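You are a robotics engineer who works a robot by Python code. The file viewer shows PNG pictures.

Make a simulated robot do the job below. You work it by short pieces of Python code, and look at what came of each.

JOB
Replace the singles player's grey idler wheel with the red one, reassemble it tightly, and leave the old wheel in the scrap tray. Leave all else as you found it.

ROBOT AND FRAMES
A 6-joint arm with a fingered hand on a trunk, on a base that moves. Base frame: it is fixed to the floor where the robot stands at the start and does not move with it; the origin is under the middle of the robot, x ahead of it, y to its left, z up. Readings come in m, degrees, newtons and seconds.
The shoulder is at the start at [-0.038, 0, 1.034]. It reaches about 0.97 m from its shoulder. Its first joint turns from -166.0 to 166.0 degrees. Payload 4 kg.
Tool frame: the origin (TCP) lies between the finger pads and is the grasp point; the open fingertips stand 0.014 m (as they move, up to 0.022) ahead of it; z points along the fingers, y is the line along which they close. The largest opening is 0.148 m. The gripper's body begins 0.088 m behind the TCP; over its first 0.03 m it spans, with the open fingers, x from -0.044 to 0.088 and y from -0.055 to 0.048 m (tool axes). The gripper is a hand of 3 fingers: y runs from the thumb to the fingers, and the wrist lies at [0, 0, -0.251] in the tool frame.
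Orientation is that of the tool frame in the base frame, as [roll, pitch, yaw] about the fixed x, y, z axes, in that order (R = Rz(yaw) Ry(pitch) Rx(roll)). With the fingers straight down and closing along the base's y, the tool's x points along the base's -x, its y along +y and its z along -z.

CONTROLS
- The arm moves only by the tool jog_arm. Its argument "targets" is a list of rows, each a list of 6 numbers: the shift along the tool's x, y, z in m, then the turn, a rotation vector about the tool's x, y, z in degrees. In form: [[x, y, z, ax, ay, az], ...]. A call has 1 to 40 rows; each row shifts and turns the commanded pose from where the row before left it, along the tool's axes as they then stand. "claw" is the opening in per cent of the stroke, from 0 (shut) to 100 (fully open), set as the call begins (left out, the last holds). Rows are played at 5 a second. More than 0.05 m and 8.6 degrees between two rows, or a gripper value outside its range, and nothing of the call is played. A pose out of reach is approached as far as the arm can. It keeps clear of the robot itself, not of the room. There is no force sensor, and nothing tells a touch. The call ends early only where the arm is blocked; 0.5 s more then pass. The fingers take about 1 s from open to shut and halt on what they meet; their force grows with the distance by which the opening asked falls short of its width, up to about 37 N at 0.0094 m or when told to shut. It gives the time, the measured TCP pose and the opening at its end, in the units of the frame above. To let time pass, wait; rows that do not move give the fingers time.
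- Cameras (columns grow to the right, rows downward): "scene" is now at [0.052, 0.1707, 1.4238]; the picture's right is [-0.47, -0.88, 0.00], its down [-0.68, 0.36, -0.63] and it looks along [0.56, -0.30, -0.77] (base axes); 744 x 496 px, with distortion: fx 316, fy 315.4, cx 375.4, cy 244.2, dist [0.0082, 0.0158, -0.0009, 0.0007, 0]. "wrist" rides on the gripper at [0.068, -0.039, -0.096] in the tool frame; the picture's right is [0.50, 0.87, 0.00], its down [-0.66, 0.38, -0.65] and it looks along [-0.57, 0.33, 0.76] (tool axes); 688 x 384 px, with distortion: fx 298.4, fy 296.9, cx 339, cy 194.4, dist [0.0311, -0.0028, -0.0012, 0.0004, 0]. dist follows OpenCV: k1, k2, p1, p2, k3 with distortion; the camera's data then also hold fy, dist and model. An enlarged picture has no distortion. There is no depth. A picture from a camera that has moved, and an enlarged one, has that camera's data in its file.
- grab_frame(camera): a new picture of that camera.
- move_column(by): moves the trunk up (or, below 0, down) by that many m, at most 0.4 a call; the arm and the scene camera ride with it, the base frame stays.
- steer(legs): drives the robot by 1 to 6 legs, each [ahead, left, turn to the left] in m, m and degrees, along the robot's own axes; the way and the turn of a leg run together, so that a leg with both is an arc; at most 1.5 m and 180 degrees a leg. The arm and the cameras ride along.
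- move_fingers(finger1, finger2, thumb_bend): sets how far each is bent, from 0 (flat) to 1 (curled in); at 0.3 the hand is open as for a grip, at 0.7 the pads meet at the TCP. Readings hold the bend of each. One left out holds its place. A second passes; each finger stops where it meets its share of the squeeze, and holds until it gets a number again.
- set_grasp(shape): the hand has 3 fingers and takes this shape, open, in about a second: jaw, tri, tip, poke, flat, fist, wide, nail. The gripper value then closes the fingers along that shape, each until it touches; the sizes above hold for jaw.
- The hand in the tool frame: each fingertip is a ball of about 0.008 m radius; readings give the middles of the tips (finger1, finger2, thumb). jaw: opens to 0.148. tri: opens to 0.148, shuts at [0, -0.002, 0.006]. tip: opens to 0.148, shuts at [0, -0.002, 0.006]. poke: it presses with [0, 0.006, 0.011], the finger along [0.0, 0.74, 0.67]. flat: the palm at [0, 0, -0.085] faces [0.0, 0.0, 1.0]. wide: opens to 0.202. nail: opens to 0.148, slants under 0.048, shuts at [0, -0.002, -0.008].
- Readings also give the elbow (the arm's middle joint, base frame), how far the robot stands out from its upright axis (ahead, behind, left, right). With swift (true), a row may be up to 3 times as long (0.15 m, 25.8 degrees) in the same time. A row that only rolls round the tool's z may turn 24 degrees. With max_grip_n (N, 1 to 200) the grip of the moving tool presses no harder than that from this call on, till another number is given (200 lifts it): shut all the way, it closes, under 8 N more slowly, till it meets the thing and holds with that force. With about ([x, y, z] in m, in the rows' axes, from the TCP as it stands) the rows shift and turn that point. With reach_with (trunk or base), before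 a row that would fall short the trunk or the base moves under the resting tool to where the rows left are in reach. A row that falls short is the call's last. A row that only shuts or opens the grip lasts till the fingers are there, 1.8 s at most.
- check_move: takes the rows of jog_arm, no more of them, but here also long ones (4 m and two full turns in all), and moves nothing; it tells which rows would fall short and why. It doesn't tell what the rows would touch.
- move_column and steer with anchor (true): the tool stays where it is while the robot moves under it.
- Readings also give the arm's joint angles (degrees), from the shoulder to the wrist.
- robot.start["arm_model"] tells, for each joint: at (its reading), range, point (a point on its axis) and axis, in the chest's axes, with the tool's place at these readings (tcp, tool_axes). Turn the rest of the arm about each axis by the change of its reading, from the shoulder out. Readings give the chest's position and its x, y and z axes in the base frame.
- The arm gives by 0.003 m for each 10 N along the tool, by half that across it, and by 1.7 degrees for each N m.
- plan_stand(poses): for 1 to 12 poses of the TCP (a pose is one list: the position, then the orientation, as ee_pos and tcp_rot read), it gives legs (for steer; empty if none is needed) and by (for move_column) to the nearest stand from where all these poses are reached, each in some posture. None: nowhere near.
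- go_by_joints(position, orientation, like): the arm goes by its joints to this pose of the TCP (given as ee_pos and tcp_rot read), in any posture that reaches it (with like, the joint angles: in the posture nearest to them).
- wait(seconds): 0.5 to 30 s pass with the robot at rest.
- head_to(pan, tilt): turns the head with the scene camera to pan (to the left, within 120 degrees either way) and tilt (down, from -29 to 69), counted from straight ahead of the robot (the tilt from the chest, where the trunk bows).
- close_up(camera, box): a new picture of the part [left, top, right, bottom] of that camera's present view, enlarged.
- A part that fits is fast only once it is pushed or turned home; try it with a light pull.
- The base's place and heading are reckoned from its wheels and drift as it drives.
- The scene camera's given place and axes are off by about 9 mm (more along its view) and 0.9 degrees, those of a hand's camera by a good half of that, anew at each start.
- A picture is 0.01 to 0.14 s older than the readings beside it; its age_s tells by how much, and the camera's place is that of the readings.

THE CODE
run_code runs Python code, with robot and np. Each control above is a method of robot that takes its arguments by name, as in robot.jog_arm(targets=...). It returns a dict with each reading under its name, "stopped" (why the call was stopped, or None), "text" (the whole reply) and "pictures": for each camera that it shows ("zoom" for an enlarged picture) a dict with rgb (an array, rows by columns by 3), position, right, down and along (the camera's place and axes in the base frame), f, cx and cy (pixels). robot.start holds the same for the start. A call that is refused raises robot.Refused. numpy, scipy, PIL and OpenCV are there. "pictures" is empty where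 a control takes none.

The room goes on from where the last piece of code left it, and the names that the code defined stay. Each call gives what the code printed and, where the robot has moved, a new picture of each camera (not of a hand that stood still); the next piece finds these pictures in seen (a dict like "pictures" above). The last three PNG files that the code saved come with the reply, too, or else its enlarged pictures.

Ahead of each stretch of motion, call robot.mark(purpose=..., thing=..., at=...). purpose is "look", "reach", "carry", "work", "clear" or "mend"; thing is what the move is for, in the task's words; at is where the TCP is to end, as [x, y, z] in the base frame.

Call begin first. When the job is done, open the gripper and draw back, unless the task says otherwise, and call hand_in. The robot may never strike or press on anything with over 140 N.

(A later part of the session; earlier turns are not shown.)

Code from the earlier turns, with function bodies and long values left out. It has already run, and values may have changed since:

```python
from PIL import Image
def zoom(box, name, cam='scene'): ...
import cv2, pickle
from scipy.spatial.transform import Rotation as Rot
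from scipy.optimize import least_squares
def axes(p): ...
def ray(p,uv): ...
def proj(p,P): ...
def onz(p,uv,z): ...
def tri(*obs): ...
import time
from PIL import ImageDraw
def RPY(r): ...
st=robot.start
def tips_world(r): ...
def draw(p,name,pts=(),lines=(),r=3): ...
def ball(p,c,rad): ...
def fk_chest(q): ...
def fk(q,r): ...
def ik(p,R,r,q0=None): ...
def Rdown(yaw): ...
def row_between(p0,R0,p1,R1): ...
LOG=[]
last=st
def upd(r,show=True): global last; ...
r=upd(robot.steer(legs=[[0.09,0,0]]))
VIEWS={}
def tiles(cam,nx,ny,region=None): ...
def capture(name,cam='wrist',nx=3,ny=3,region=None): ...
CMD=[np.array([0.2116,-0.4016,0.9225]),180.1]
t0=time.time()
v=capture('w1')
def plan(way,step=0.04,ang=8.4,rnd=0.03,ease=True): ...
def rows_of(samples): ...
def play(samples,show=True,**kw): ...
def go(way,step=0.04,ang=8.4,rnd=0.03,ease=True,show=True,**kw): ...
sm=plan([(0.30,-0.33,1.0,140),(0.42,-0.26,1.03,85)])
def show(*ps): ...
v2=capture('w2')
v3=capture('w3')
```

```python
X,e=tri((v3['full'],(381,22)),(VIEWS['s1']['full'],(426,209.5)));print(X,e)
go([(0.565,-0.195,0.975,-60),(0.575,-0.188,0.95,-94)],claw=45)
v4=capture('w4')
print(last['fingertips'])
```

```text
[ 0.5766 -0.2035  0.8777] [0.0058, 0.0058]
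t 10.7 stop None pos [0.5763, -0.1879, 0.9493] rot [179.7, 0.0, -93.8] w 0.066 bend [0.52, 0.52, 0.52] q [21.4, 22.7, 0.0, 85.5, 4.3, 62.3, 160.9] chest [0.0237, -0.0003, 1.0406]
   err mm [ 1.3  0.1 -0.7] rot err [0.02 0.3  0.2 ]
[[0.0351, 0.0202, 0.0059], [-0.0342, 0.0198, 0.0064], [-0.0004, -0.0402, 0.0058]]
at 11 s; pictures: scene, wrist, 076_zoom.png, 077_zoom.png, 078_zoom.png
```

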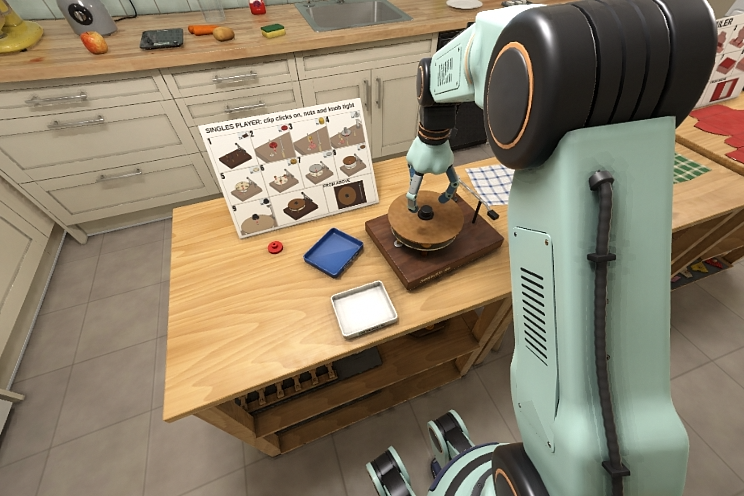

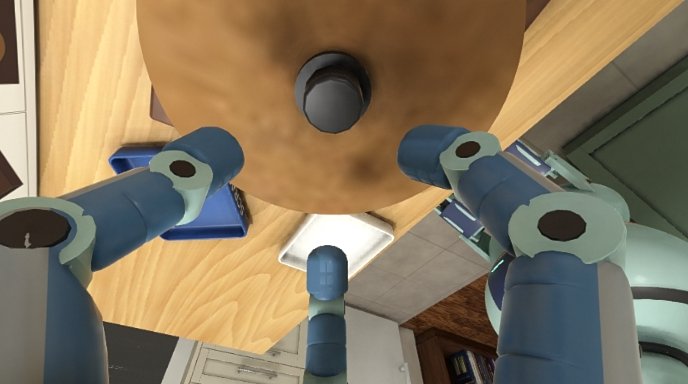

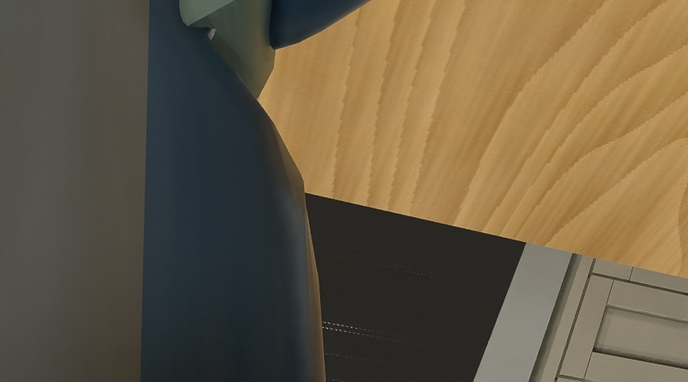

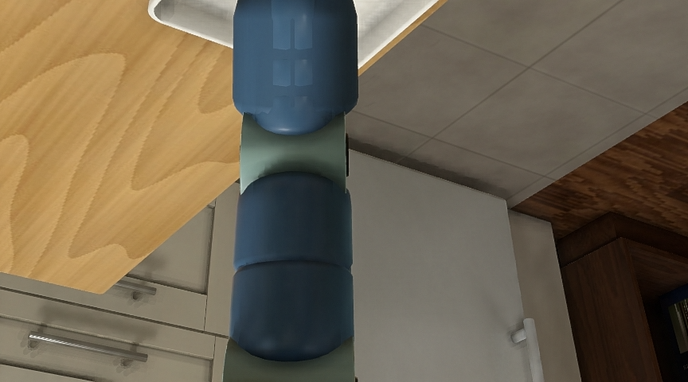

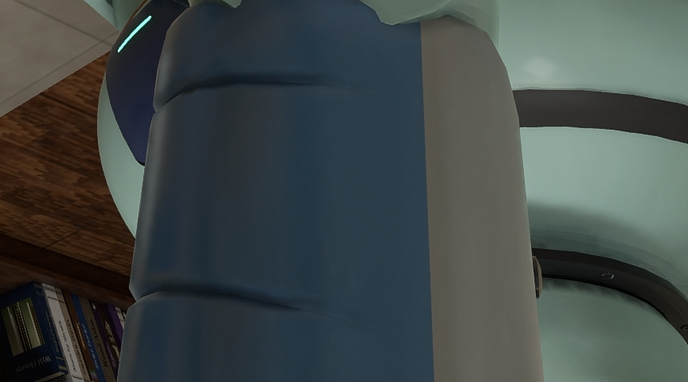

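```python
for n,v in VIEWS.items():
    if v['cam']=='wrist':
        Rt=RPY(v['r']['tcp_rot']); print(n,Rt.T@(v['full']['position']-np.array(v['r']['ee_pos'])),(Rt.T@axes(v['full'])).ravel())
def sample(v,Pw,pose=None):
    """colour at world points Pw (H,W,3) from a view's tiles; pose=(R,t) overrides the nominal"""
    R,t=pose if pose is not None else (axes(v['full']),v['full']['position'])
    c=(Pw-t)@R; z=np.where(c[...,2]>1e-3,c[...,2],np.nan); x=c[...,0]/z;y=c[...,1]/z
    out=np.zeros(Pw.shape[:2]+(3,),np.uint8);m=np.zeros(Pw.shape[:2],bool)
    for p in sorted(v['tiles'],key=lambda p:p['f']):
        u=np.nan_to_num(p['f']*x+p['cx'],nan=-9).astype(np.float32);w=np.nan_to_num(p['f']*y+p['cy'],nan=-9).astype(np.float32)
        H,Wd=p['rgb'].shape[:2]; ok=(u>=0)&(u<=Wd-1)&(w>=0)&(w<=H-1)
        if ok.any():
            im=cv2.remap(p['rgb'],u,w,cv2.INTER_LINEAR); out[ok]=im[ok]; m|=ok
    miss=~m&np.isfinite(x)&(np.abs(np.nan_to_num(x))<1.3)&(np.abs(np.nan_to_num(y))<0.9)
    if miss.any():
        f=v['full'];k1,k2,p1,p2,k3=f['dist'];xx=np.nan_to_num(x);yy=np.nan_to_num(y);r2=xx*xx+yy*yy;k=1+k1*r2+k2*r2**2
        u=(f['f']*(xx*k+2*p1*xx*yy+p2*(r2+2*xx*xx))+f['cx']).astype(np.float32);w=(f['fy']*(yy*k+p1*(r2+2*yy*yy)+2*p2*xx*yy)+f['cy']).astype(np.float32)
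        H,Wd=f['rgb'].shape[:2]; ok=miss&(u>=0)&(u<=Wd-1)&(w>=0)&(w<=H-1)
        im=cv2.remap(f['rgb'],u,w,cv2.INTER_LINEAR); out[ok]=im[ok]; m|=ok
    return out,m
def grid(c,half,res,z):
    hx,hy=(half,half) if np.isscalar(half) else half
    xs=c[0]+hx-np.arange(int(2*hx/res)+1)*res; ys=c[1]+hy-np.arange(int(2*hy/res)+1)*res
    X,Y=np.meshgrid(xs,ys,indexing='ij'); return np.stack([X,Y,np.full_like(X,z)],-1)
G=grid((0.6,-0.3),(0.4,0.6),0.001,0.755)
O={n:sample(VIEWS[n],G) for n in ['w1','w2','w3','w4','s1']}
sm_=lambda a:cv2.resize(a,None,fx=0.5,fy=0.5,interpolation=cv2.INTER_AREA)
show(np.vstack([np.hstack([sm_(O['w1'][0]),sm_(O['w2'][0])]),np.hstack([sm_(O['w3'][0]),sm_(O['w4'][0])])]),sm_(O['s1'][0]))
```

```text
w1 [ 0.0676 -0.0404 -0.0969] [ 0.5005 -0.6552 -0.5659  0.8657  0.3776  0.3285 -0.0015 -0.6543  0.7562]
w2 [ 0.0674 -0.0409 -0.0964] [ 0.4997 -0.6555 -0.5662  0.8662  0.3771  0.3279 -0.0015 -0.6543  0.7562]
w3 [ 0.0683 -0.0385 -0.0951] [ 0.5003 -0.6548 -0.5665  0.8658  0.3771  0.3289 -0.0017 -0.655   0.7556]
w4 [ 0.0687 -0.038  -0.0963] [ 0.5004 -0.6556 -0.5655  0.8658  0.3785  0.3273 -0.0006 -0.6534  0.757 ]
at 11 s; pictures: show0.png, show1.png
```

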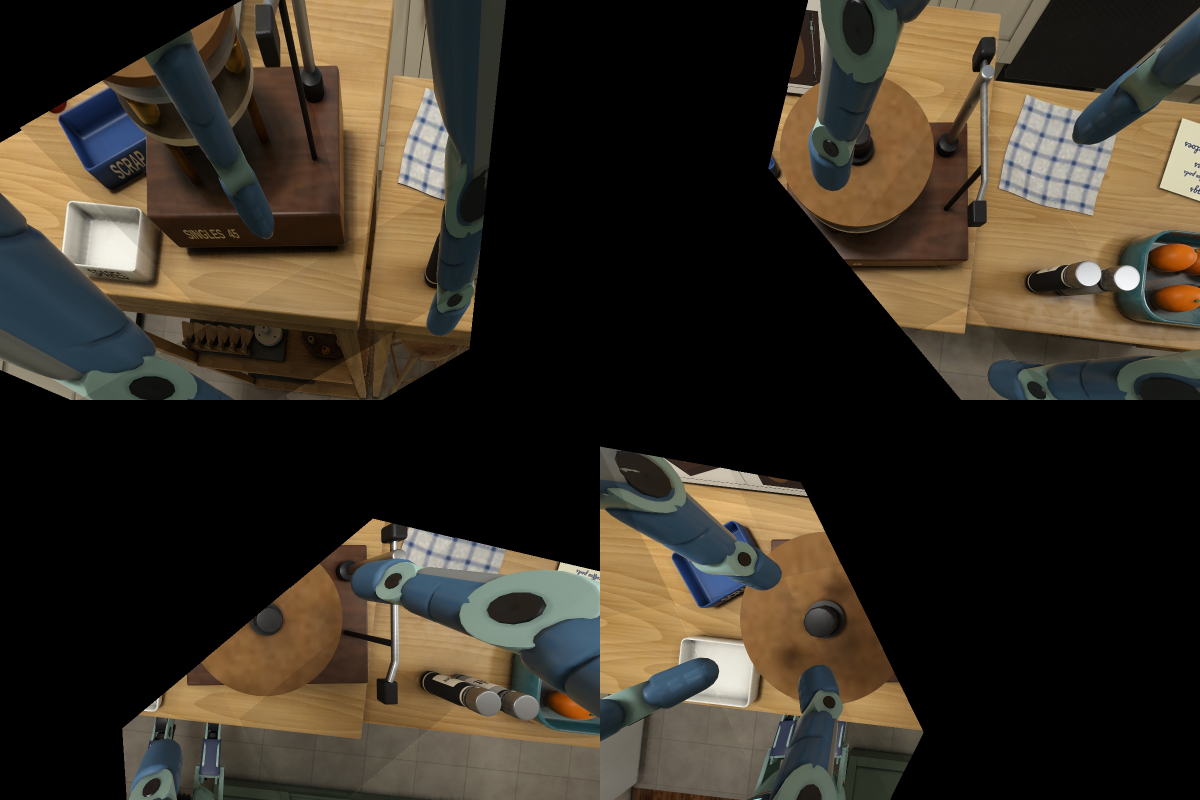

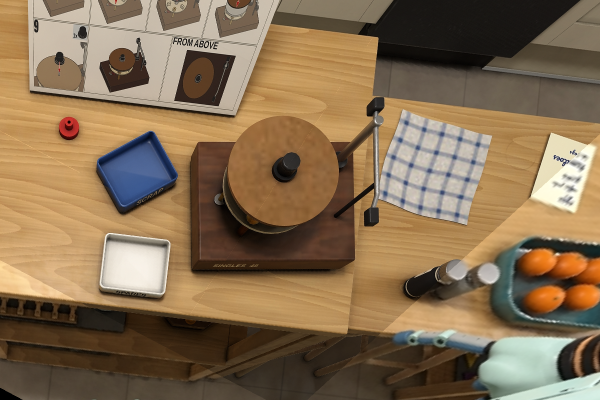

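```python
tct=np.array([0.068,-0.039,-0.096])
Rct=Rot.from_matrix([RPY(VIEWS[n]['r']['tcp_rot']).T@axes(VIEWS[n]['full']) for n in ['w1','w2','w3','w4']]).mean().as_matrix()
def toolpose(p):
    R=axes(p)@Rct.T; return R,np.array(p['position'])-R@tct
for n in ['w1','w2','w3','w4']:
    v=VIEWS[n];R,t=toolpose(v['full']); pf,Rf=fk(v['r']['joint angles'],v['r'])
    print(n,(t-v['cmd'][0])*1000,Rot.from_matrix(R@Rdown(v['cmd'][1]).T).as_rotvec(degrees=True),'| read',(np.array(v['r']['ee_pos'])-v['cmd'][0])*1000,'| fk',(pf-v['cmd'][0])*1000,Rot.from_matrix(Rf@Rdown(v['cmd'][1]).T).as_rotvec(degrees=True))
CAL=dict(wrist=np.zeros(6),scene=np.zeros(6)); DV={}
def vpose(v,cal=None,dv=None):
    p=v['full'] if 'full' in v else v
    cam=v.get('cam') or ('wrist' if p['rgb'].shape[1]==688 else 'scene')
    c=CAL[cam] if cal is None else cal
    R=axes(p);t=np.array(p['position'],float)
    t=t+R@c[:3]; R=R@Rot.from_rotvec(c[3:]).as_matrix()
    if dv is not None:
        t=t+dv[:3]; R=Rot.from_rotvec(dv[3:]).as_matrix()@R
    return R,t
sift=cv2.SIFT_create(nfeatures=6000,contrastThreshold=0.008,edgeThreshold=8)
def prep(im,m):
    g=cv2.cvtColor(im,cv2.COLOR_RGB2GRAY).astype(np.float32); g=np.log(g+8); mm=m.astype(np.float32)
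    lo=cv2.GaussianBlur(g*mm,(0,0),14)/np.maximum(cv2.GaussianBlur(mm,(0,0),14),1e-3)
    return np.clip(128+350*(g-lo)*mm,0,255).astype(np.uint8)
def sift_matches(names,G,tol=0.035):
    F={}
    for n in names:
        R,t=vpose(VIEWS[n],dv=DV.get(n)); im,m=sample(VIEWS[n],G,(R,t))
        k,d=sift.detectAndCompute(prep(im,m),cv2.erode(m.astype(np.uint8),np.ones((9,9))))
        uv=np.array([x.pt for x in k]); P=G[0,0]+uv[:,1:2]*(G[1,0]-G[0,0])+uv[:,0:1]*(G[0,1]-G[0,0])
        c=(P-t)@R; F[n]=(P,c/np.linalg.norm(c,axis=1)[:,None],d,np.array([x.angle for x in k]))
    out=[]
    for i,a in enumerate(names):
        for b in names[i+1:]:
            Pa,ca,da,aa=F[a];Pb,cb,db,ab=F[b]
            D=np.sqrt(np.maximum((da**2).sum(1)[:,None]+(db**2).sum(1)[None]-2*da@db.T,0))
            D[np.linalg.norm(Pa[:,None,:2]-Pb[None,:,:2],axis=2)>tol]=1e4
            D[np.abs((aa[:,None]-ab[None]+180)%360-180)>20]=1e4
            j=D.argmin(1);d1=D.min(1);d2=np.partition(D,1,axis=1)[:,1]
            ok=(d1<210)&(d1<0.7*np.minimum(d2,330))&(D.argmin(0)[j]==np.arange(len(j)))
            for k in np.where(ok)[0]: out.append((a,ca[k],b,cb[j[k]],Pa[k]))
            print(a,b,ok.sum(),end='; ')
    print(); return out
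names=['w1','w2','w3','w4','s1']
M=sift_matches(names,grid((0.6,-0.25),(0.35,0.55),0.0008,0.755))
M+=sift_matches(names,grid((0.58,-0.19),0.11,0.0005,0.865))
M+=sift_matches(names,grid((0.58,-0.23),(0.13,0.17),0.0005,0.79))
def ba(M,names,fs=0.001,x0=None):
    ia=np.array([names.index(m[0]) for m in M]);ib=np.array([names.index(m[2]) for m in M]);ca=np.array([m[1] for m in M]);cb=np.array([m[3] for m in M])
    def geo(x):
        Ps=[vpose(VIEWS[n],x[:6] if VIEWS[n]['cam']=='wrist' else x[6:12],x[12+6*i:18+6*i]) for i,n in enumerate(names)]
        R=np.array([p[0] for p in Ps]);t=np.array([p[1] for p in Ps])
        da=np.einsum('nij,nj->ni',R[ia],ca);db=np.einsum('nij,nj->ni',R[ib],cb);n=np.cross(da,db);nn=np.linalg.norm(n,axis=1);w=t[ib]-t[ia]
        sa=(np.cross(w,db)*n).sum(1)/nn**2;sb=(np.cross(w,da)*n).sum(1)/nn**2
        return (w*n).sum(1)/nn/np.sqrt(sa**2+sb**2+1e-4),t[ia]+da*sa[:,None]
    sig=np.r_[[.004]*3,[.007]*3,[.006]*3,[.011]*3,np.tile([.0005]*3+[.001]*3,len(names))]
    def f(x):
        e=geo(x)[0]/fs; return np.r_[np.sign(e)*np.sqrt(np.log1p(e*e)),x/sig]
    s=least_squares(f,np.zeros(len(sig)) if x0 is None else x0,x_scale=sig); e,P=geo(s.x)
    cov=np.linalg.inv(s.jac.T@s.jac); return s.x,e,P,np.sqrt(np.diag(cov))
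x=None
for fs in (0.01,0.003,0.001):
    x,e,P,sd=ba(M,names,fs,x); print(fs,len(e),np.median(np.abs(e)),(np.abs(e)<0.001).mean());print(x[:12]*1000);print(sd[:12]*1000)
print(x[12:].reshape(-1,6)*1000)
ok=np.abs(e)<0.001
print(np.histogram(P[ok,2],bins=np.arange(0.70,0.90,0.005)))
```

```text
w1 [ 1.0196 -0.8416  0.3076] [0.0112 0.0001 0.0177] | read [ 0.6  0.5 -0.6] | fk [-0.3464 -0.609   0.443 ] [-0.03    0.0468 -0.0115]
w2 [-0.4133 -0.3818 -0.3978] [-0.0492  0.2869 -0.2352] | read [ 1.4  0.6 -0.8] | fk [0.3449 0.4881 0.9841] [-0.0297  0.2265 -0.2905]
w3 [-0.6098 -1.1405 -0.319 ] [ 0.1064  0.2598 -0.0919] | read [-0.9 -0.6  0.5] | fk [-0.3345 -0.4086  0.0103] [ 0.0222  0.2747 -0.0361]
w4 [ 0.3935 -0.6058 -0.4862] [-0.0208  0.2315  0.2092] | read [ 1.3  0.1 -0.7] | fk [ 0.4813 -0.3517 -0.263 ] [0.0706 0.3252 0.1436]
w1 w2 195; w1 w3 31; w1 w4 67; w1 s1 93; w2 w3 119; w2 w4 4; w2 s1 139; w3 w4 18; w3 s1 58; w4 s1 110; 
w1 w2 2; w1 w3 4; w1 w4 0; w1 s1 5; w2 w3 5; w2 w4 1; w2 s1 10; w3 w4 1; w3 s1 7; w4 s1 7; 
w1 w2 7; w1 w3 0; w1 w4 3; w1 s1 8; w2 w3 2; w2 w4 0; w2 s1 36; w3 w4 0; w3 s1 0; w4 s1 0; 
0.01 932 0.0018926615046586392 0.388412017167382
[  6.7201  -4.8499   2.9415  -0.5438  -1.4029   7.9023   5.6746 -20.0628   0.8254  -5.5328  -0.9424   0.4096]
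[1.0427 2.3982 2.7588 2.7357 2.6296 3.3636 3.3311 3.3633 4.3389 4.0507 3.882  4.3189]
0.003 932 0.0008219000587597379 0.528969957081545
[  8.0872  -7.1344   6.5285  -0.0886  -4.9962  10.4453  20.4799 -24.4769  -7.8006  -9.6039 -16.9247  -0.2146]
[0.64   2.2911 2.5881 1.3998 1.9388 2.1659 2.5318 2.6638 3.3828 2.3951 3.1937 2.6351]
0.001 932 0.0004593230988226765 0.6083690987124464
[  7.1313  -7.6429   5.9094  -1.8801  -2.4752   8.0253  15.0888 -21.1062 -10.1208  -4.6988 -10.3616  -0.6432]
[0.5148 2.2348 2.5399 0.8056 1.6409 1.6976 1.6011 2.3501 2.9468 1.5243 2.1262 2.0808]
[[-0.0954  0.0708 -0.3077 -0.3821 -0.0993 -0.7825]
 [ 0.4553 -0.1488  0.3341 -0.1264  0.581   0.7704]
 [-0.2118  0.5216 -0.091  -0.7124 -0.752  -0.9728]
 [-0.1606 -0.3188 -0.0826  0.508   0.1954  0.8278]
 [ 0.0125 -0.1248  0.1472  0.0737  0.0053  0.0583]]
(array([  0,   0,   0,   0,   0,   0,   0,   0, 137,  89,   0,  14, 260,  21,   1,   0,   0,   0,   0,   0,   3,   5,   1,   0,   0,   0,   0,   0,
         0,   1,   0,   0,   0,   0,   0,  12,  10,   0,   1,   0]), array([0.7  , 0.705, 0.71 , 0.715, 0.72 , 0.725, 0.73 , 0.735, 0.74 , 0.745, 0.75 , 0.755, 0.76 , 0.765, 0.77 , 0.775, 0.78 , 0.785, 0.79 , 0.795,
       0.8  , 0.805, 0.81 , 0.815, 0.82 , 0.825, 0.83 , 0.835, 0.84 , 0.845, 0.85 , 0.855, 0.86 , 0.865, 0.87 , 0.875, 0.88 , 0.885, 0.89 , 0.895,
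       0.9  ]))
at 11 s; pictures: none, as the robot has not moved
```

```python
CAL['wrist']=x[:6].copy();CAL['scene']=x[6:12].copy()
for i,n in enumerate(names): DV[n]=x[12+6*i:18+6*i].copy()
def cor(p,dv=None,cam=None):
    q=dict(p); v=dict(full=p,cam=cam or ('wrist' if p['rgb'].shape[1]==688 else 'scene')); R,t=vpose(v,dv=dv)
    q['position']=t;q['right'],q['down'],q['along']=R.T; return q
def Z(box,cam='wrist'): return robot.close_up(camera=cam,box=[int(b) for b in box])['pictures']['zoom']
def overlay(p,lines=(),pts=(),col=(0,255,0),r=3):
    im=Image.fromarray(p['rgb']).convert('RGB'); d=ImageDraw.Draw(im)
    for L in lines:
        uv=proj(p,L); d.line([tuple(x) for x in uv],fill=col,width=1)
    for P in pts:
        u,v=proj(p,P)[0]; d.line([(u-r,v),(u+r,v)],fill=(255,0,255)); d.line([(u,v-r),(u,v+r)],fill=(255,0,255))
    return np.array(im)
ims=[]
Rt,pt=toolpose(v4['full']); T=pt+np.array(last['fingertips'])@Rt.T
ZT=[Z(b) for b in ([140,115,270,205],[385,110,515,200],[265,235,395,325])]
for p in ZT:
    q=cor(p); ims.append(overlay(q,[ball(q,t,0.008) for t in T],T))
ps=Z([385,160,475,220],'scene'); q=cor(ps)
show(np.vstack([np.hstack(ims[:2]),np.hstack([ims[2],ims[2]*0])]),overlay(q,[ball(q,t,0.008) for t in T],T))
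```

```text
at 11 s; pictures: show0.png, show1.png
```

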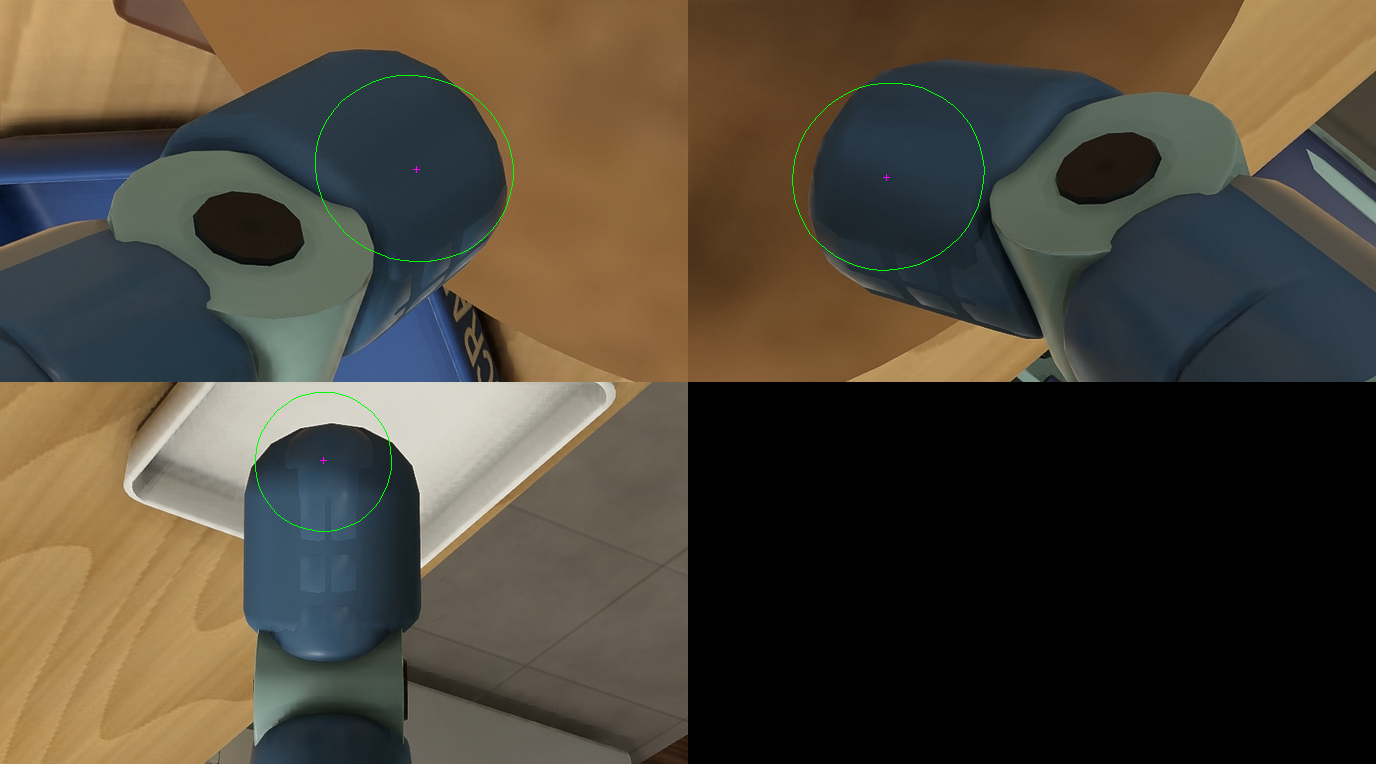

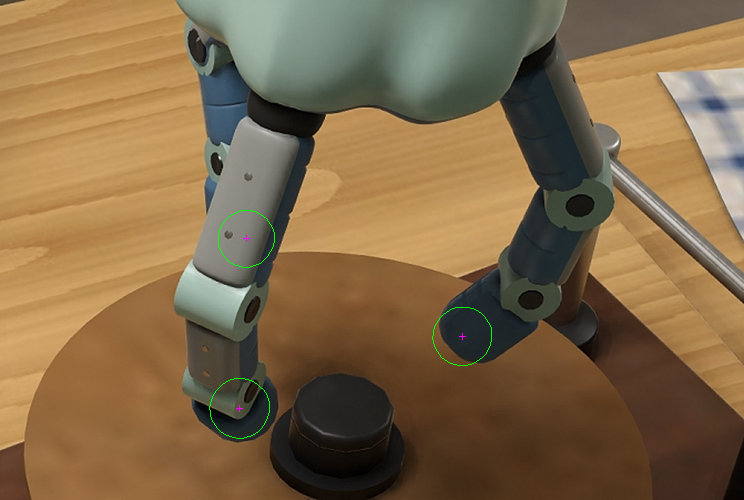

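```python
from scipy.ndimage import map_coordinates, gaussian_filter1d
def circ(cx,cy,z,r,n=90,a0=0,a1=360):
    t=np.radians(np.linspace(a0,a1,n)); return np.stack([cx+r*np.cos(t),cy+r*np.sin(t),np.full(n,z)],1)
def edges(q,c,hw,arc=(0,360),n=180,thr=2.5,pol=0):
    """strongest edge across the projected circle c; hw in m; returns rays"""
    P=circ(*c,n=n,a0=arc[0],a1=arc[1]); P2=circ(*c,n=n,a0=arc[0]+.05,a1=arc[1]+.05); P3=circ(c[0],c[1],c[2],c[3]*1.01,n=n,a0=arc[0],a1=arc[1])
    dep=(P-q['position'])@q['along']; uv=proj(q,P); tg=proj(q,P2)-uv; nr=np.stack([tg[:,1],-tg[:,0]],1); nr/=np.linalg.norm(nr,axis=1)[:,None]
    nr*=np.sign(((proj(q,P3)-uv)*nr).sum(1))[:,None]
    im=cv2.GaussianBlur(q['rgb'].astype(np.float32),(0,0),1.0); H,Wd=im.shape[:2]; out=[]
    for u,nn,d in zip(uv,nr,dep):
        if d<0.02: continue
        h=max(3,hw*q['f']/d); s=np.arange(-h,h+.01,.5); xy=u+s[:,None]*nn
        if xy.min()<1 or xy[:,0].max()>Wd-2 or xy[:,1].max()>H-2: continue
        pr=np.stack([map_coordinates(im[...,k],[xy[:,1],xy[:,0]],order=1) for k in range(3)],1)
        gr=np.gradient(pr,axis=0)*2; g=np.linalg.norm(gr,axis=1)
        if pol: g=g*(np.sign(gr.sum(1))==pol)
        k=g.argmax()
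        if g[k]<thr or k in(0,len(s)-1): continue
        dk=0.5*(g[k-1]-g[k+1])/(g[k-1]-2*g[k]+g[k+1]-1e-9)
        out.append(np.r_[ray(q,u+(s[k]+.5*dk)*nn)])
    return np.array(out).reshape(-1,6)
def cres(E,c):
    o,d=E[:,:3],E[:,3:]; P=o+d*((c[2]-o[:,2])/d[:,2])[:,None]; w=P[:,:2]-c[:2]; rr=np.linalg.norm(w,axis=1); n=w/rr[:,None]
    k=(n*d[:,:2]).sum(1)/d[:,2]; return (rr-c[3])/np.sqrt(1+k*k)
def fitc(qs,c,free=(0,1,2,3),hws=(0.004,0.002,0.001),arcs=None,fs=0.0002,pol=0,thr=2.5,verbose=True):
    c=np.array(c,float); free=list(free)
    for hw in hws:
        Es=[edges(q,c,hw,(arcs[i] if arcs else (0,360)),pol=pol,thr=thr) for i,q in enumerate(qs)]; E=np.vstack(Es)
        def f(x): cc=c.copy();cc[free]=x;return cres(E,cc)
        s=least_squares(f,c[free],loss='cauchy',f_scale=max(fs,hw/6),x_scale=1e-3); c[free]=s.x
    if verbose: print('circle',np.round(c*1000,2),'n',len(E),'med',round(np.median(np.abs(s.fun))*1000,3),'inl',round((np.abs(s.fun)<0.0003).mean(),2))
    return c
def vq(n): return [cor(p,DV.get(n),VIEWS[n]['cam']) for p in VIEWS[n]['tiles']]
q4=cor(v4['full'],DV['w4']);q3=cor(v3['full'],DV['w3']);qs=cor(VIEWS['s1']['full'],DV['s1'])
X,e=tri((q4,(333,105)),(q3,(381,22)),(qs,(426,209.5)));print(X,e)
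mat=fitc(vq('w2')+vq('w3')+vq('w4')+vq('s1'),[X[0],X[1],0.875,0.09],hws=(0.008,0.004,0.002,0.001))
for n in ['w2','w3','w4','s1']: fitc(vq(n),mat,free=(0,1),hws=(0.002,0.001))
pk=cor(Z([265,40,405,140]),DV['w4'])
show(overlay(pk,[circ(mat[0],mat[1],mat[2]+h,r) for h,r in [(0,0.019),(0.004,0.019),(0.02,0.013)]]),overlay(q4,[circ(*mat)]))
```

```text
[ 0.5804 -0.2068  0.8976] [0.0017, 0.0014, 0.0005]
circle [ 579.55 -207.3   881.3    92.96] n 433 med 0.107 inl 0.78
circle [ 579.52 -207.34  881.3    92.96] n 158 med 0.065 inl 0.97
circle [ 579.39 -207.19  881.3    92.96] n 95 med 0.046 inl 1.0
circle [ 579.24 -208.02  881.3    92.96] n 92 med 0.15 inl 0.62
circle [ 579.97 -206.24  881.3    92.96] n 138 med 0.335 inl 0.42
at 11 s; pictures: show0.png, show1.png
```

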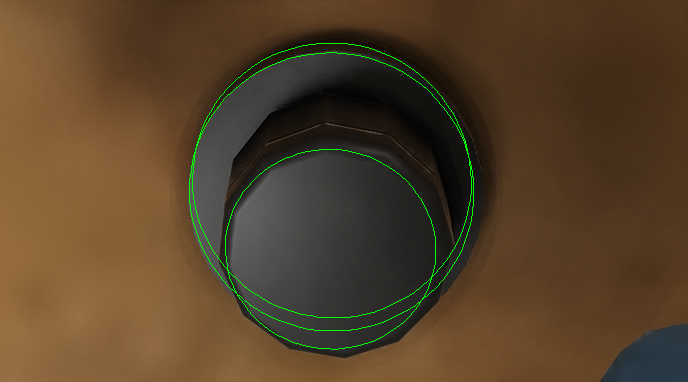

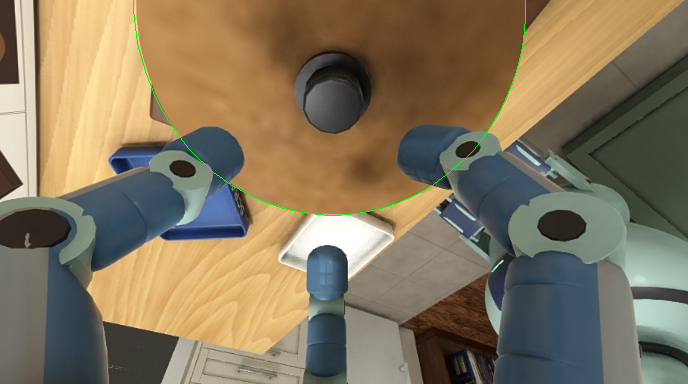

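```python
SP=np.array([0.5793,-0.2066])
go([(SP[0],SP[1],0.925,-96),(SP[0],SP[1],0.902,-96)],step=0.02,rnd=0.012,claw=34)
def qc(p,use_cmd=True):
    """wrist picture with calibrated camera, placed by the commanded tool position"""
    q=cor(p,cam='wrist')
    if use_cmd:
        R,t=toolpose(p); q['position']=q['position']+(CMD[0]-t)
    return q
pk=Z([255,110,415,260]); R,t=toolpose(pk); print('pic tcp - cmd',(t-CMD[0])*1000)
q=qc(pk)
fl=fitc([q],[SP[0],SP[1],0.8853,0.019],free=(0,1),hws=(0.002,0.001))
T=CMD[0]+np.array(last['fingertips'])@R.T
show(overlay(q,[circ(*fl),circ(fl[0],fl[1],0.9013,0.014)],T))
print(last['fingertips'])
```

```text
t 12.2 stop None pos [0.5796, -0.2079, 0.9015] rot [-179.9, -0.2, -95.8] w 0.0505 bend [0.56, 0.56, 0.57] q [22.8, 27.2, 0.0, 86.5, 4.8, 56.5, 160.9] chest [0.0236, -0.0003, 1.0406]
   err mm [ 0.3 -1.3 -0.5] rot err [-0.21 -0.08  0.2 ]
pic tcp - cmd [ 0.1683 -0.3495  0.0235]
circle [ 579.99 -205.77  885.3    19.  ] n 86 med 0.136 inl 0.74
[[0.0282, 0.017, 0.0068], [-0.0289, 0.0174, 0.0058], [0.0006, -0.0335, 0.0063]]
at 12 s; pictures: scene, wrist, show0.png
```

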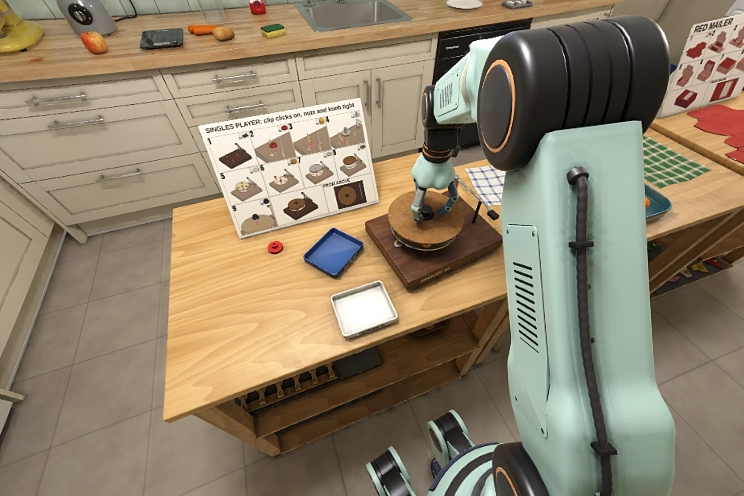

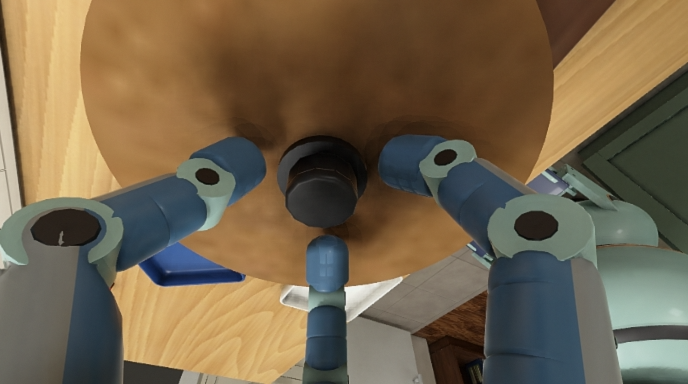

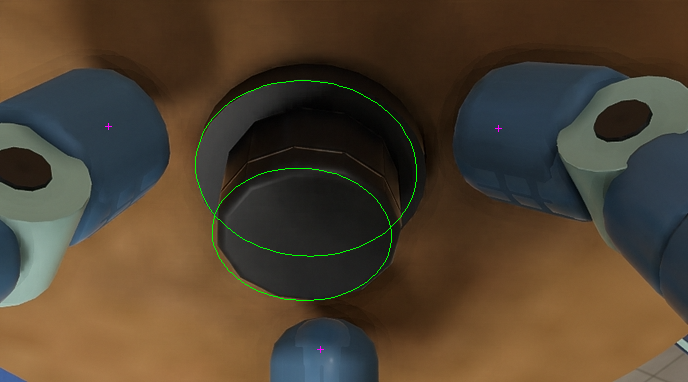

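```python
def grip(claw,n=None,rows=1,show=True):
    kw={} if n is None else dict(max_grip_n=n)
    r=upd(robot.jog_arm(targets=[[0,0,0,0,0,0]]*rows,claw=claw,**kw),show); LOG[-1]['cmd']=np.r_[CMD[0],CMD[1]]
    if show: print('   tips',r['fingertips'],'err mm',np.round((np.array(r['ee_pos'])-CMD[0])*1000,1))
    return r
robot.mark(purpose='work',thing='knob',at=[float(SP[0]),float(SP[1]),0.904])
grip(0,30)
KB=[235,105,415,255]
k0=Z(KB)
go([(SP[0],SP[1],0.9024,-26)],ang=7)
k1=Z(KB)
show(np.vstack([k0['rgb'],k1['rgb']]))
```

```text
t 13.7 stop None pos [0.5796, -0.2082, 0.901] rot [-179.9, -0.2, -95.8] w 0.0262 bend [0.65, 0.64, 0.63] q [22.8, 27.2, 0.0, 86.5, 4.7, 56.4, 160.9] chest [0.0237, -0.0005, 1.0406]
   tips [[0.0161, 0.0093, 0.0046], [-0.0166, 0.0103, 0.0053], [-0.0004, -0.0198, 0.0051]] err mm [ 0.3 -1.6 -1. ]
t 16.4 stop None pos [0.5826, -0.2064, 0.9001] rot [-179.8, -0.2, -25.9] w 0.0255 bend [0.65, 0.64, 0.63] q [22.7, 27.2, 0.0, 86.4, 5.0, 56.5, 90.9] chest [0.024, -0.0005, 1.0406]
   err mm [ 3.3  0.2 -2.3] rot err [ 0.09 -0.27  0.1 ]
at 16 s; pictures: scene, wrist, show0.png
```

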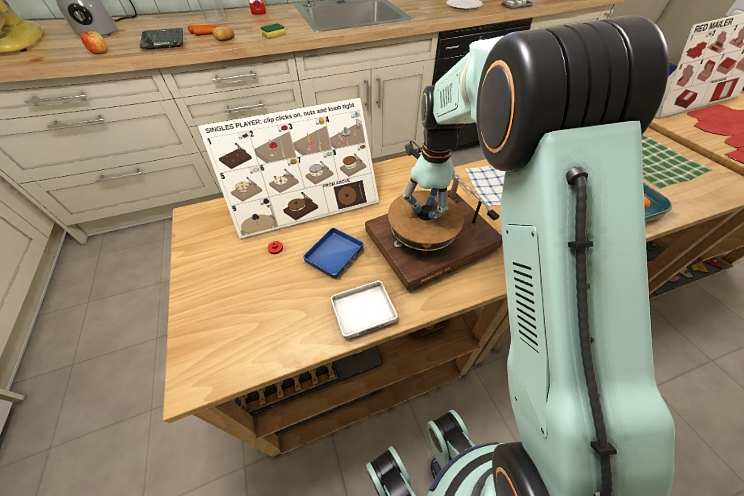

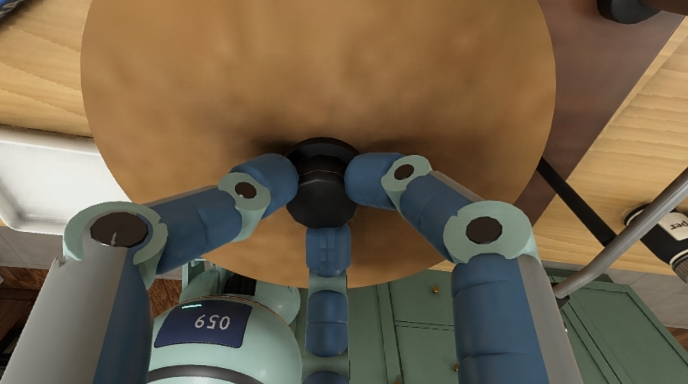

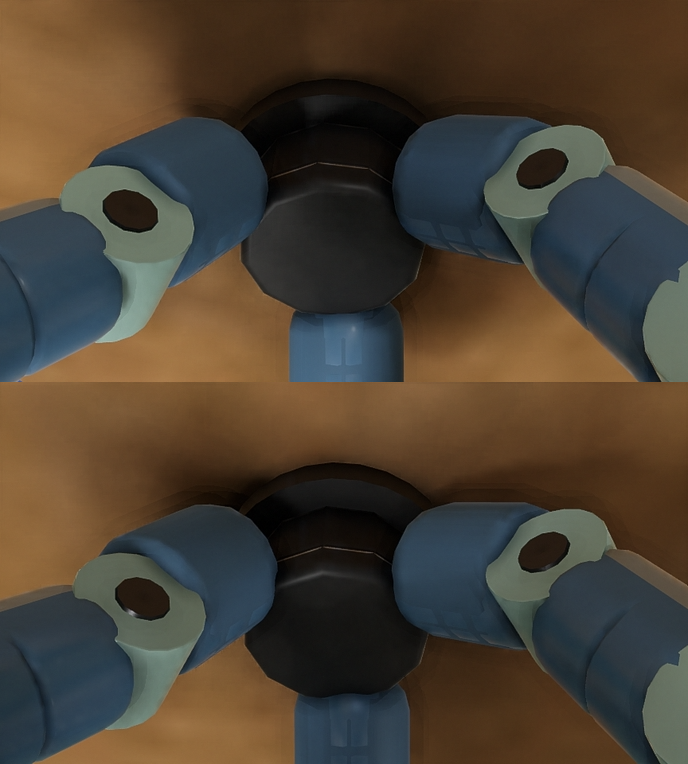

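```python
def ptcp(p):
    R,t=toolpose(p); return np.round((t-CMD[0])*1000,2), np.round(Rot.from_matrix(R@Rdown(CMD[1]).T).as_rotvec(degrees=True),2)
print(ptcp(k1), (toolpose(k0)[1]-[SP[0],SP[1],0.902])*1000)
v5=capture('w5',nx=3,ny=3)
m5=fitc([qc(p,False) for p in v5['tiles']],mat,free=(0,1,2),hws=(0.004,0.002,0.001))
def ortho(v,c,half,res,z,dv=None):
    return sample(v,grid(c,half,res,z),vpose(v,dv=dv))[0]
s2=capture('s2','scene',2,2,(355,165,515,295))
a=ortho(VIEWS['s1'],(0.58,-0.23),(0.15,0.19),0.0006,0.80);b=ortho(s2,(0.58,-0.23),(0.15,0.19),0.0006,0.80)
c=ortho(VIEWS['w4'],mat,0.1,0.0004,mat[2]);d=ortho(v5,mat,0.1,0.0004,mat[2])
show(np.hstack([a,b]),np.hstack([c,d]))
```

```text
(array([ 1.93, -0.66, -0.88]), array([-0.01, -0.21,  0.  ])) [ 0.2535 -0.5548 -0.3756]
circle [ 580.38 -207.63  881.24   92.96] n 106 med 0.03 inl 0.93
at 16 s; pictures: show0.png, show1.png
```

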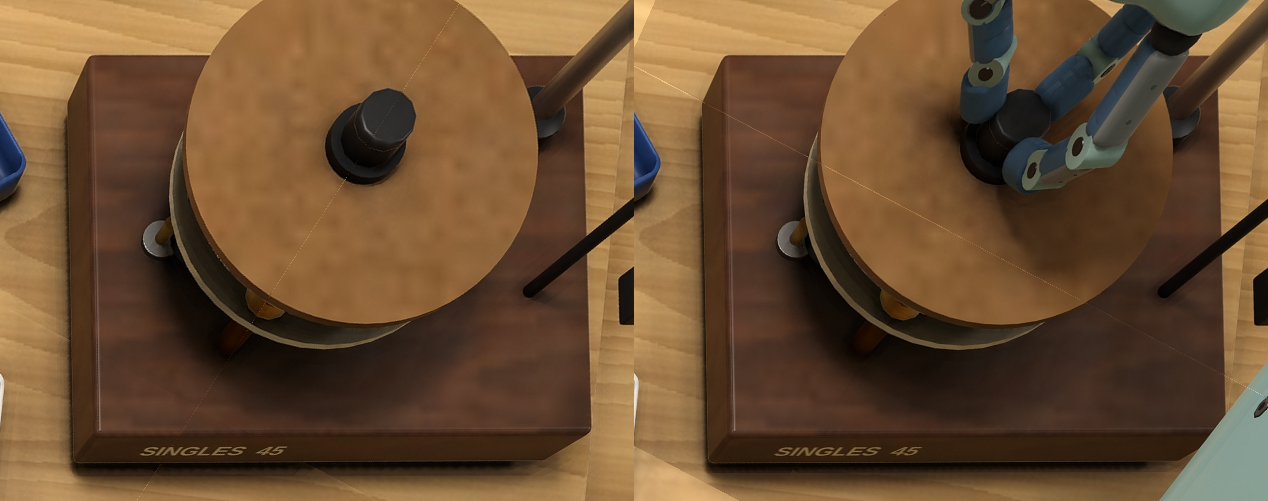

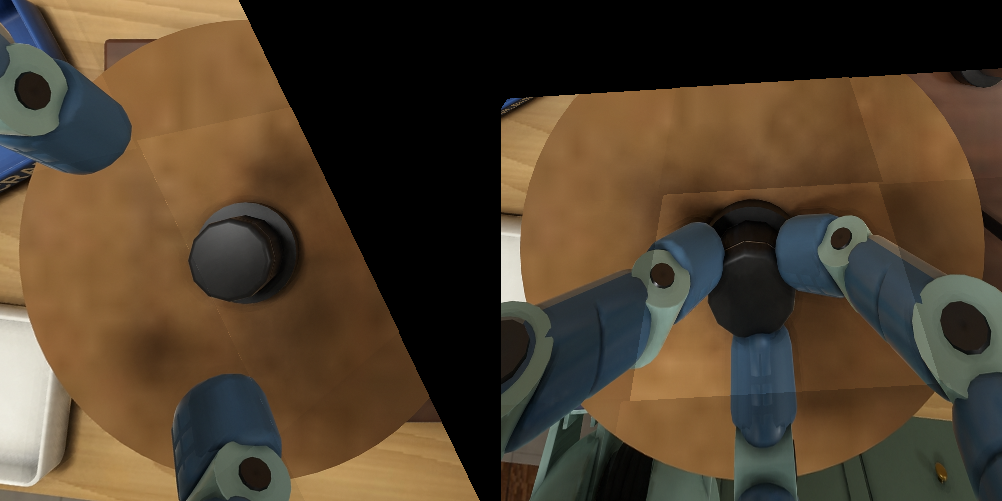

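```python
SP=np.array([0.5798,-0.2069])
go([(SP[0],SP[1],0.9040,232)])
k2=Z(KB); print(ptcp(k2))
v6=capture('w6',nx=3,ny=3)
m6=fitc([qc(p,False) for p in v6['tiles']],mat,free=(0,1,2),hws=(0.004,0.002,0.001))
ks=Z([400,190,454,226],'scene')
show(np.vstack([k1['rgb'],k2['rgb']]),ks)
```

```text
t 23.5 stop None pos [0.5799, -0.2076, 0.9011] rot [179.8, 0.0, -127.7] w 0.0256 bend [0.65, 0.64, 0.63] q [22.8, 27.3, 0.0, 86.1, 4.8, 57.1, -167.3] chest [0.0238, -0.0008, 1.0406]
   err mm [ 0.1 -0.7 -2.9] rot err [0.12 0.16 0.3 ]
(array([-0.47, -1.55, -2.08]), array([-0.05,  0.04,  0.24]))
circle [ 578.87 -207.36  880.39   92.96] n 112 med 0.031 inl 0.91
at 23 s; pictures: scene, wrist, show0.png, show1.png
```

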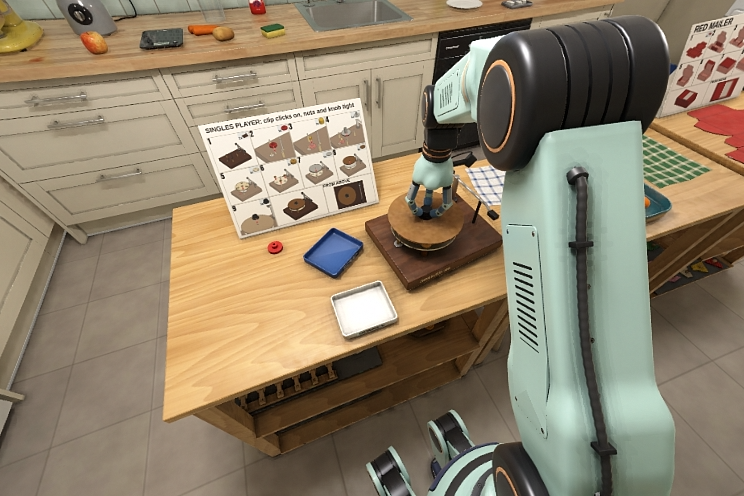

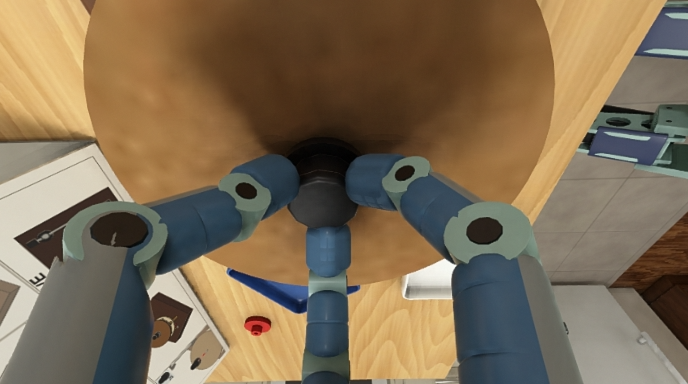

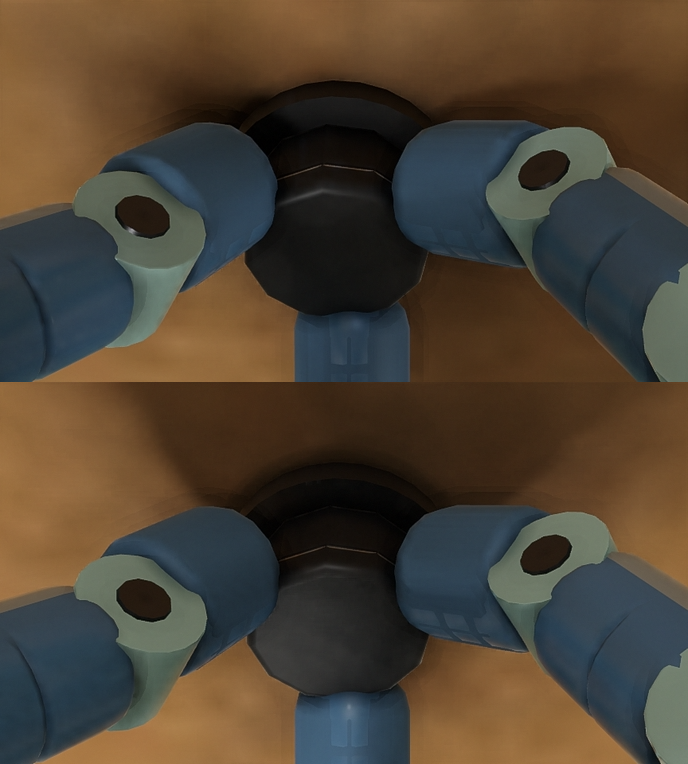

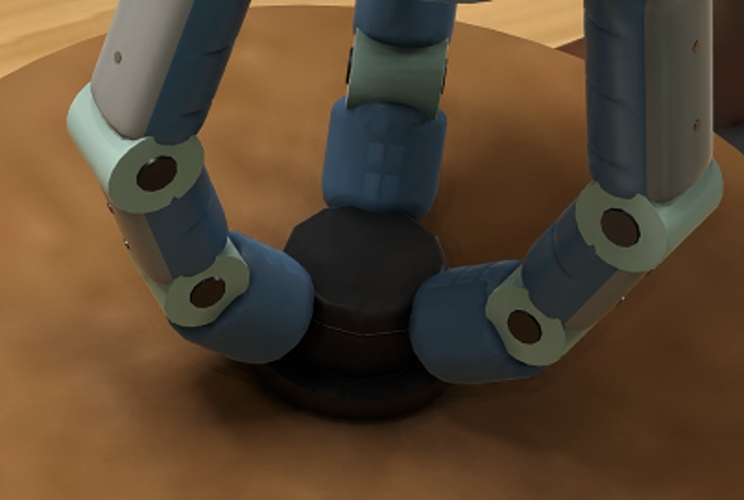

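```python
def roll(yaw,ang=23.5,show=False,**kw):
    d=yaw-CMD[1]; n=int(np.ceil(abs(d)/ang)); w=np.r_[0.5,np.ones(max(n-1,0)),0.5] if n>=3 else np.ones(n)
    ys=CMD[1]+d*np.cumsum(w)/w.sum()
    return play(np.array([np.r_[CMD[0],y] for y in ys]),show,**kw)
def relmat(c0=None):
    qs=[qc(p) for p in tiles('wrist',2,2,(40,0,620,320))]
    return fitc(qs,mat if c0 is None else c0,free=(0,1,2),hws=(0.004,0.002,0.001))
grip(29,show=False)
ko=Z(KB); print('open',ptcp(ko)); relmat()
roll(-96,show=True)
k3=Z(KB); print('rewound',ptcp(k3)); relmat()
grip(0,25)
k4=Z(KB); print('closed',ptcp(k4)); relmat()
go([(SP[0],SP[1],0.9060,232)])
k5=Z(KB); print('turned',ptcp(k5)); relmat()
show(np.vstack([np.hstack([ko['rgb'],k3['rgb']]),np.hstack([k4['rgb'],k5['rgb']])]),Z([400,190,454,226],'scene'))
```

```text
open (array([-1.32, -0.39,  0.89]), array([-0.01, -0.02,  0.14]))
circle [ 579.28 -206.96  880.03   92.96] n 104 med 0.032 inl 0.94
t 27.9 stop None pos [0.5794, -0.2074, 0.9048] rot [180.0, 0.0, -96.2] w 0.0445 bend [0.58, 0.59, 0.58] q [22.8, 27.0, 0.0, 86.2, 4.9, 57.1, 161.3] chest [0.0236, -0.0003, 1.0406]
   err mm [-0.4 -0.5  0.8] rot err [-0.   0.  -0.2]
rewound (array([-0.2 ,  0.96,  1.43]), array([-0.03, -0.06, -0.38]))
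circle [ 579.69 -206.85  879.82   92.96] n 104 med 0.056 inl 0.95
t 29.9 stop None pos [0.5795, -0.2069, 0.904] rot [180.0, 0.0, -96.1] w 0.0265 bend [0.64, 0.64, 0.63] q [22.8, 26.9, 0.0, 86.3, 4.9, 57.0, 161.1] chest [0.024, -0.0003, 1.0406]
   tips [[0.0163, 0.0099, 0.0051], [-0.0166, 0.0099, 0.0049], [0.0006, -0.0203, 0.0047]] err mm [-0.3  0.   0. ]
closed (array([-0.12,  0.86,  0.82]), array([-0.01, -0.12, -0.12]))
circle [ 579.52 -207.33  880.5    92.96] n 101 med 0.047 inl 1.0
t 38.9 stop None pos [0.5797, -0.2066, 0.9047] rot [-180.0, 0.2, -128.1] w 0.0267 bend [0.64, 0.65, 0.63] q [22.8, 26.9, 0.0, 86.2, 5.1, 57.1, -167.1] chest [0.0237, -0.0001, 1.0406]
   err mm [-0.1  0.3 -1.3] rot err [ 0.16 -0.12 -0.1 ]
turned (array([-0.83,  1.56, -1.21]), array([ 0.11, -0.2 , -0.07]))
circle [ 579.42 -207.12  881.88   92.96] n 103 med 0.053 inl 0.91
at 39 s; pictures: scene, wrist, show0.png, show1.png
```

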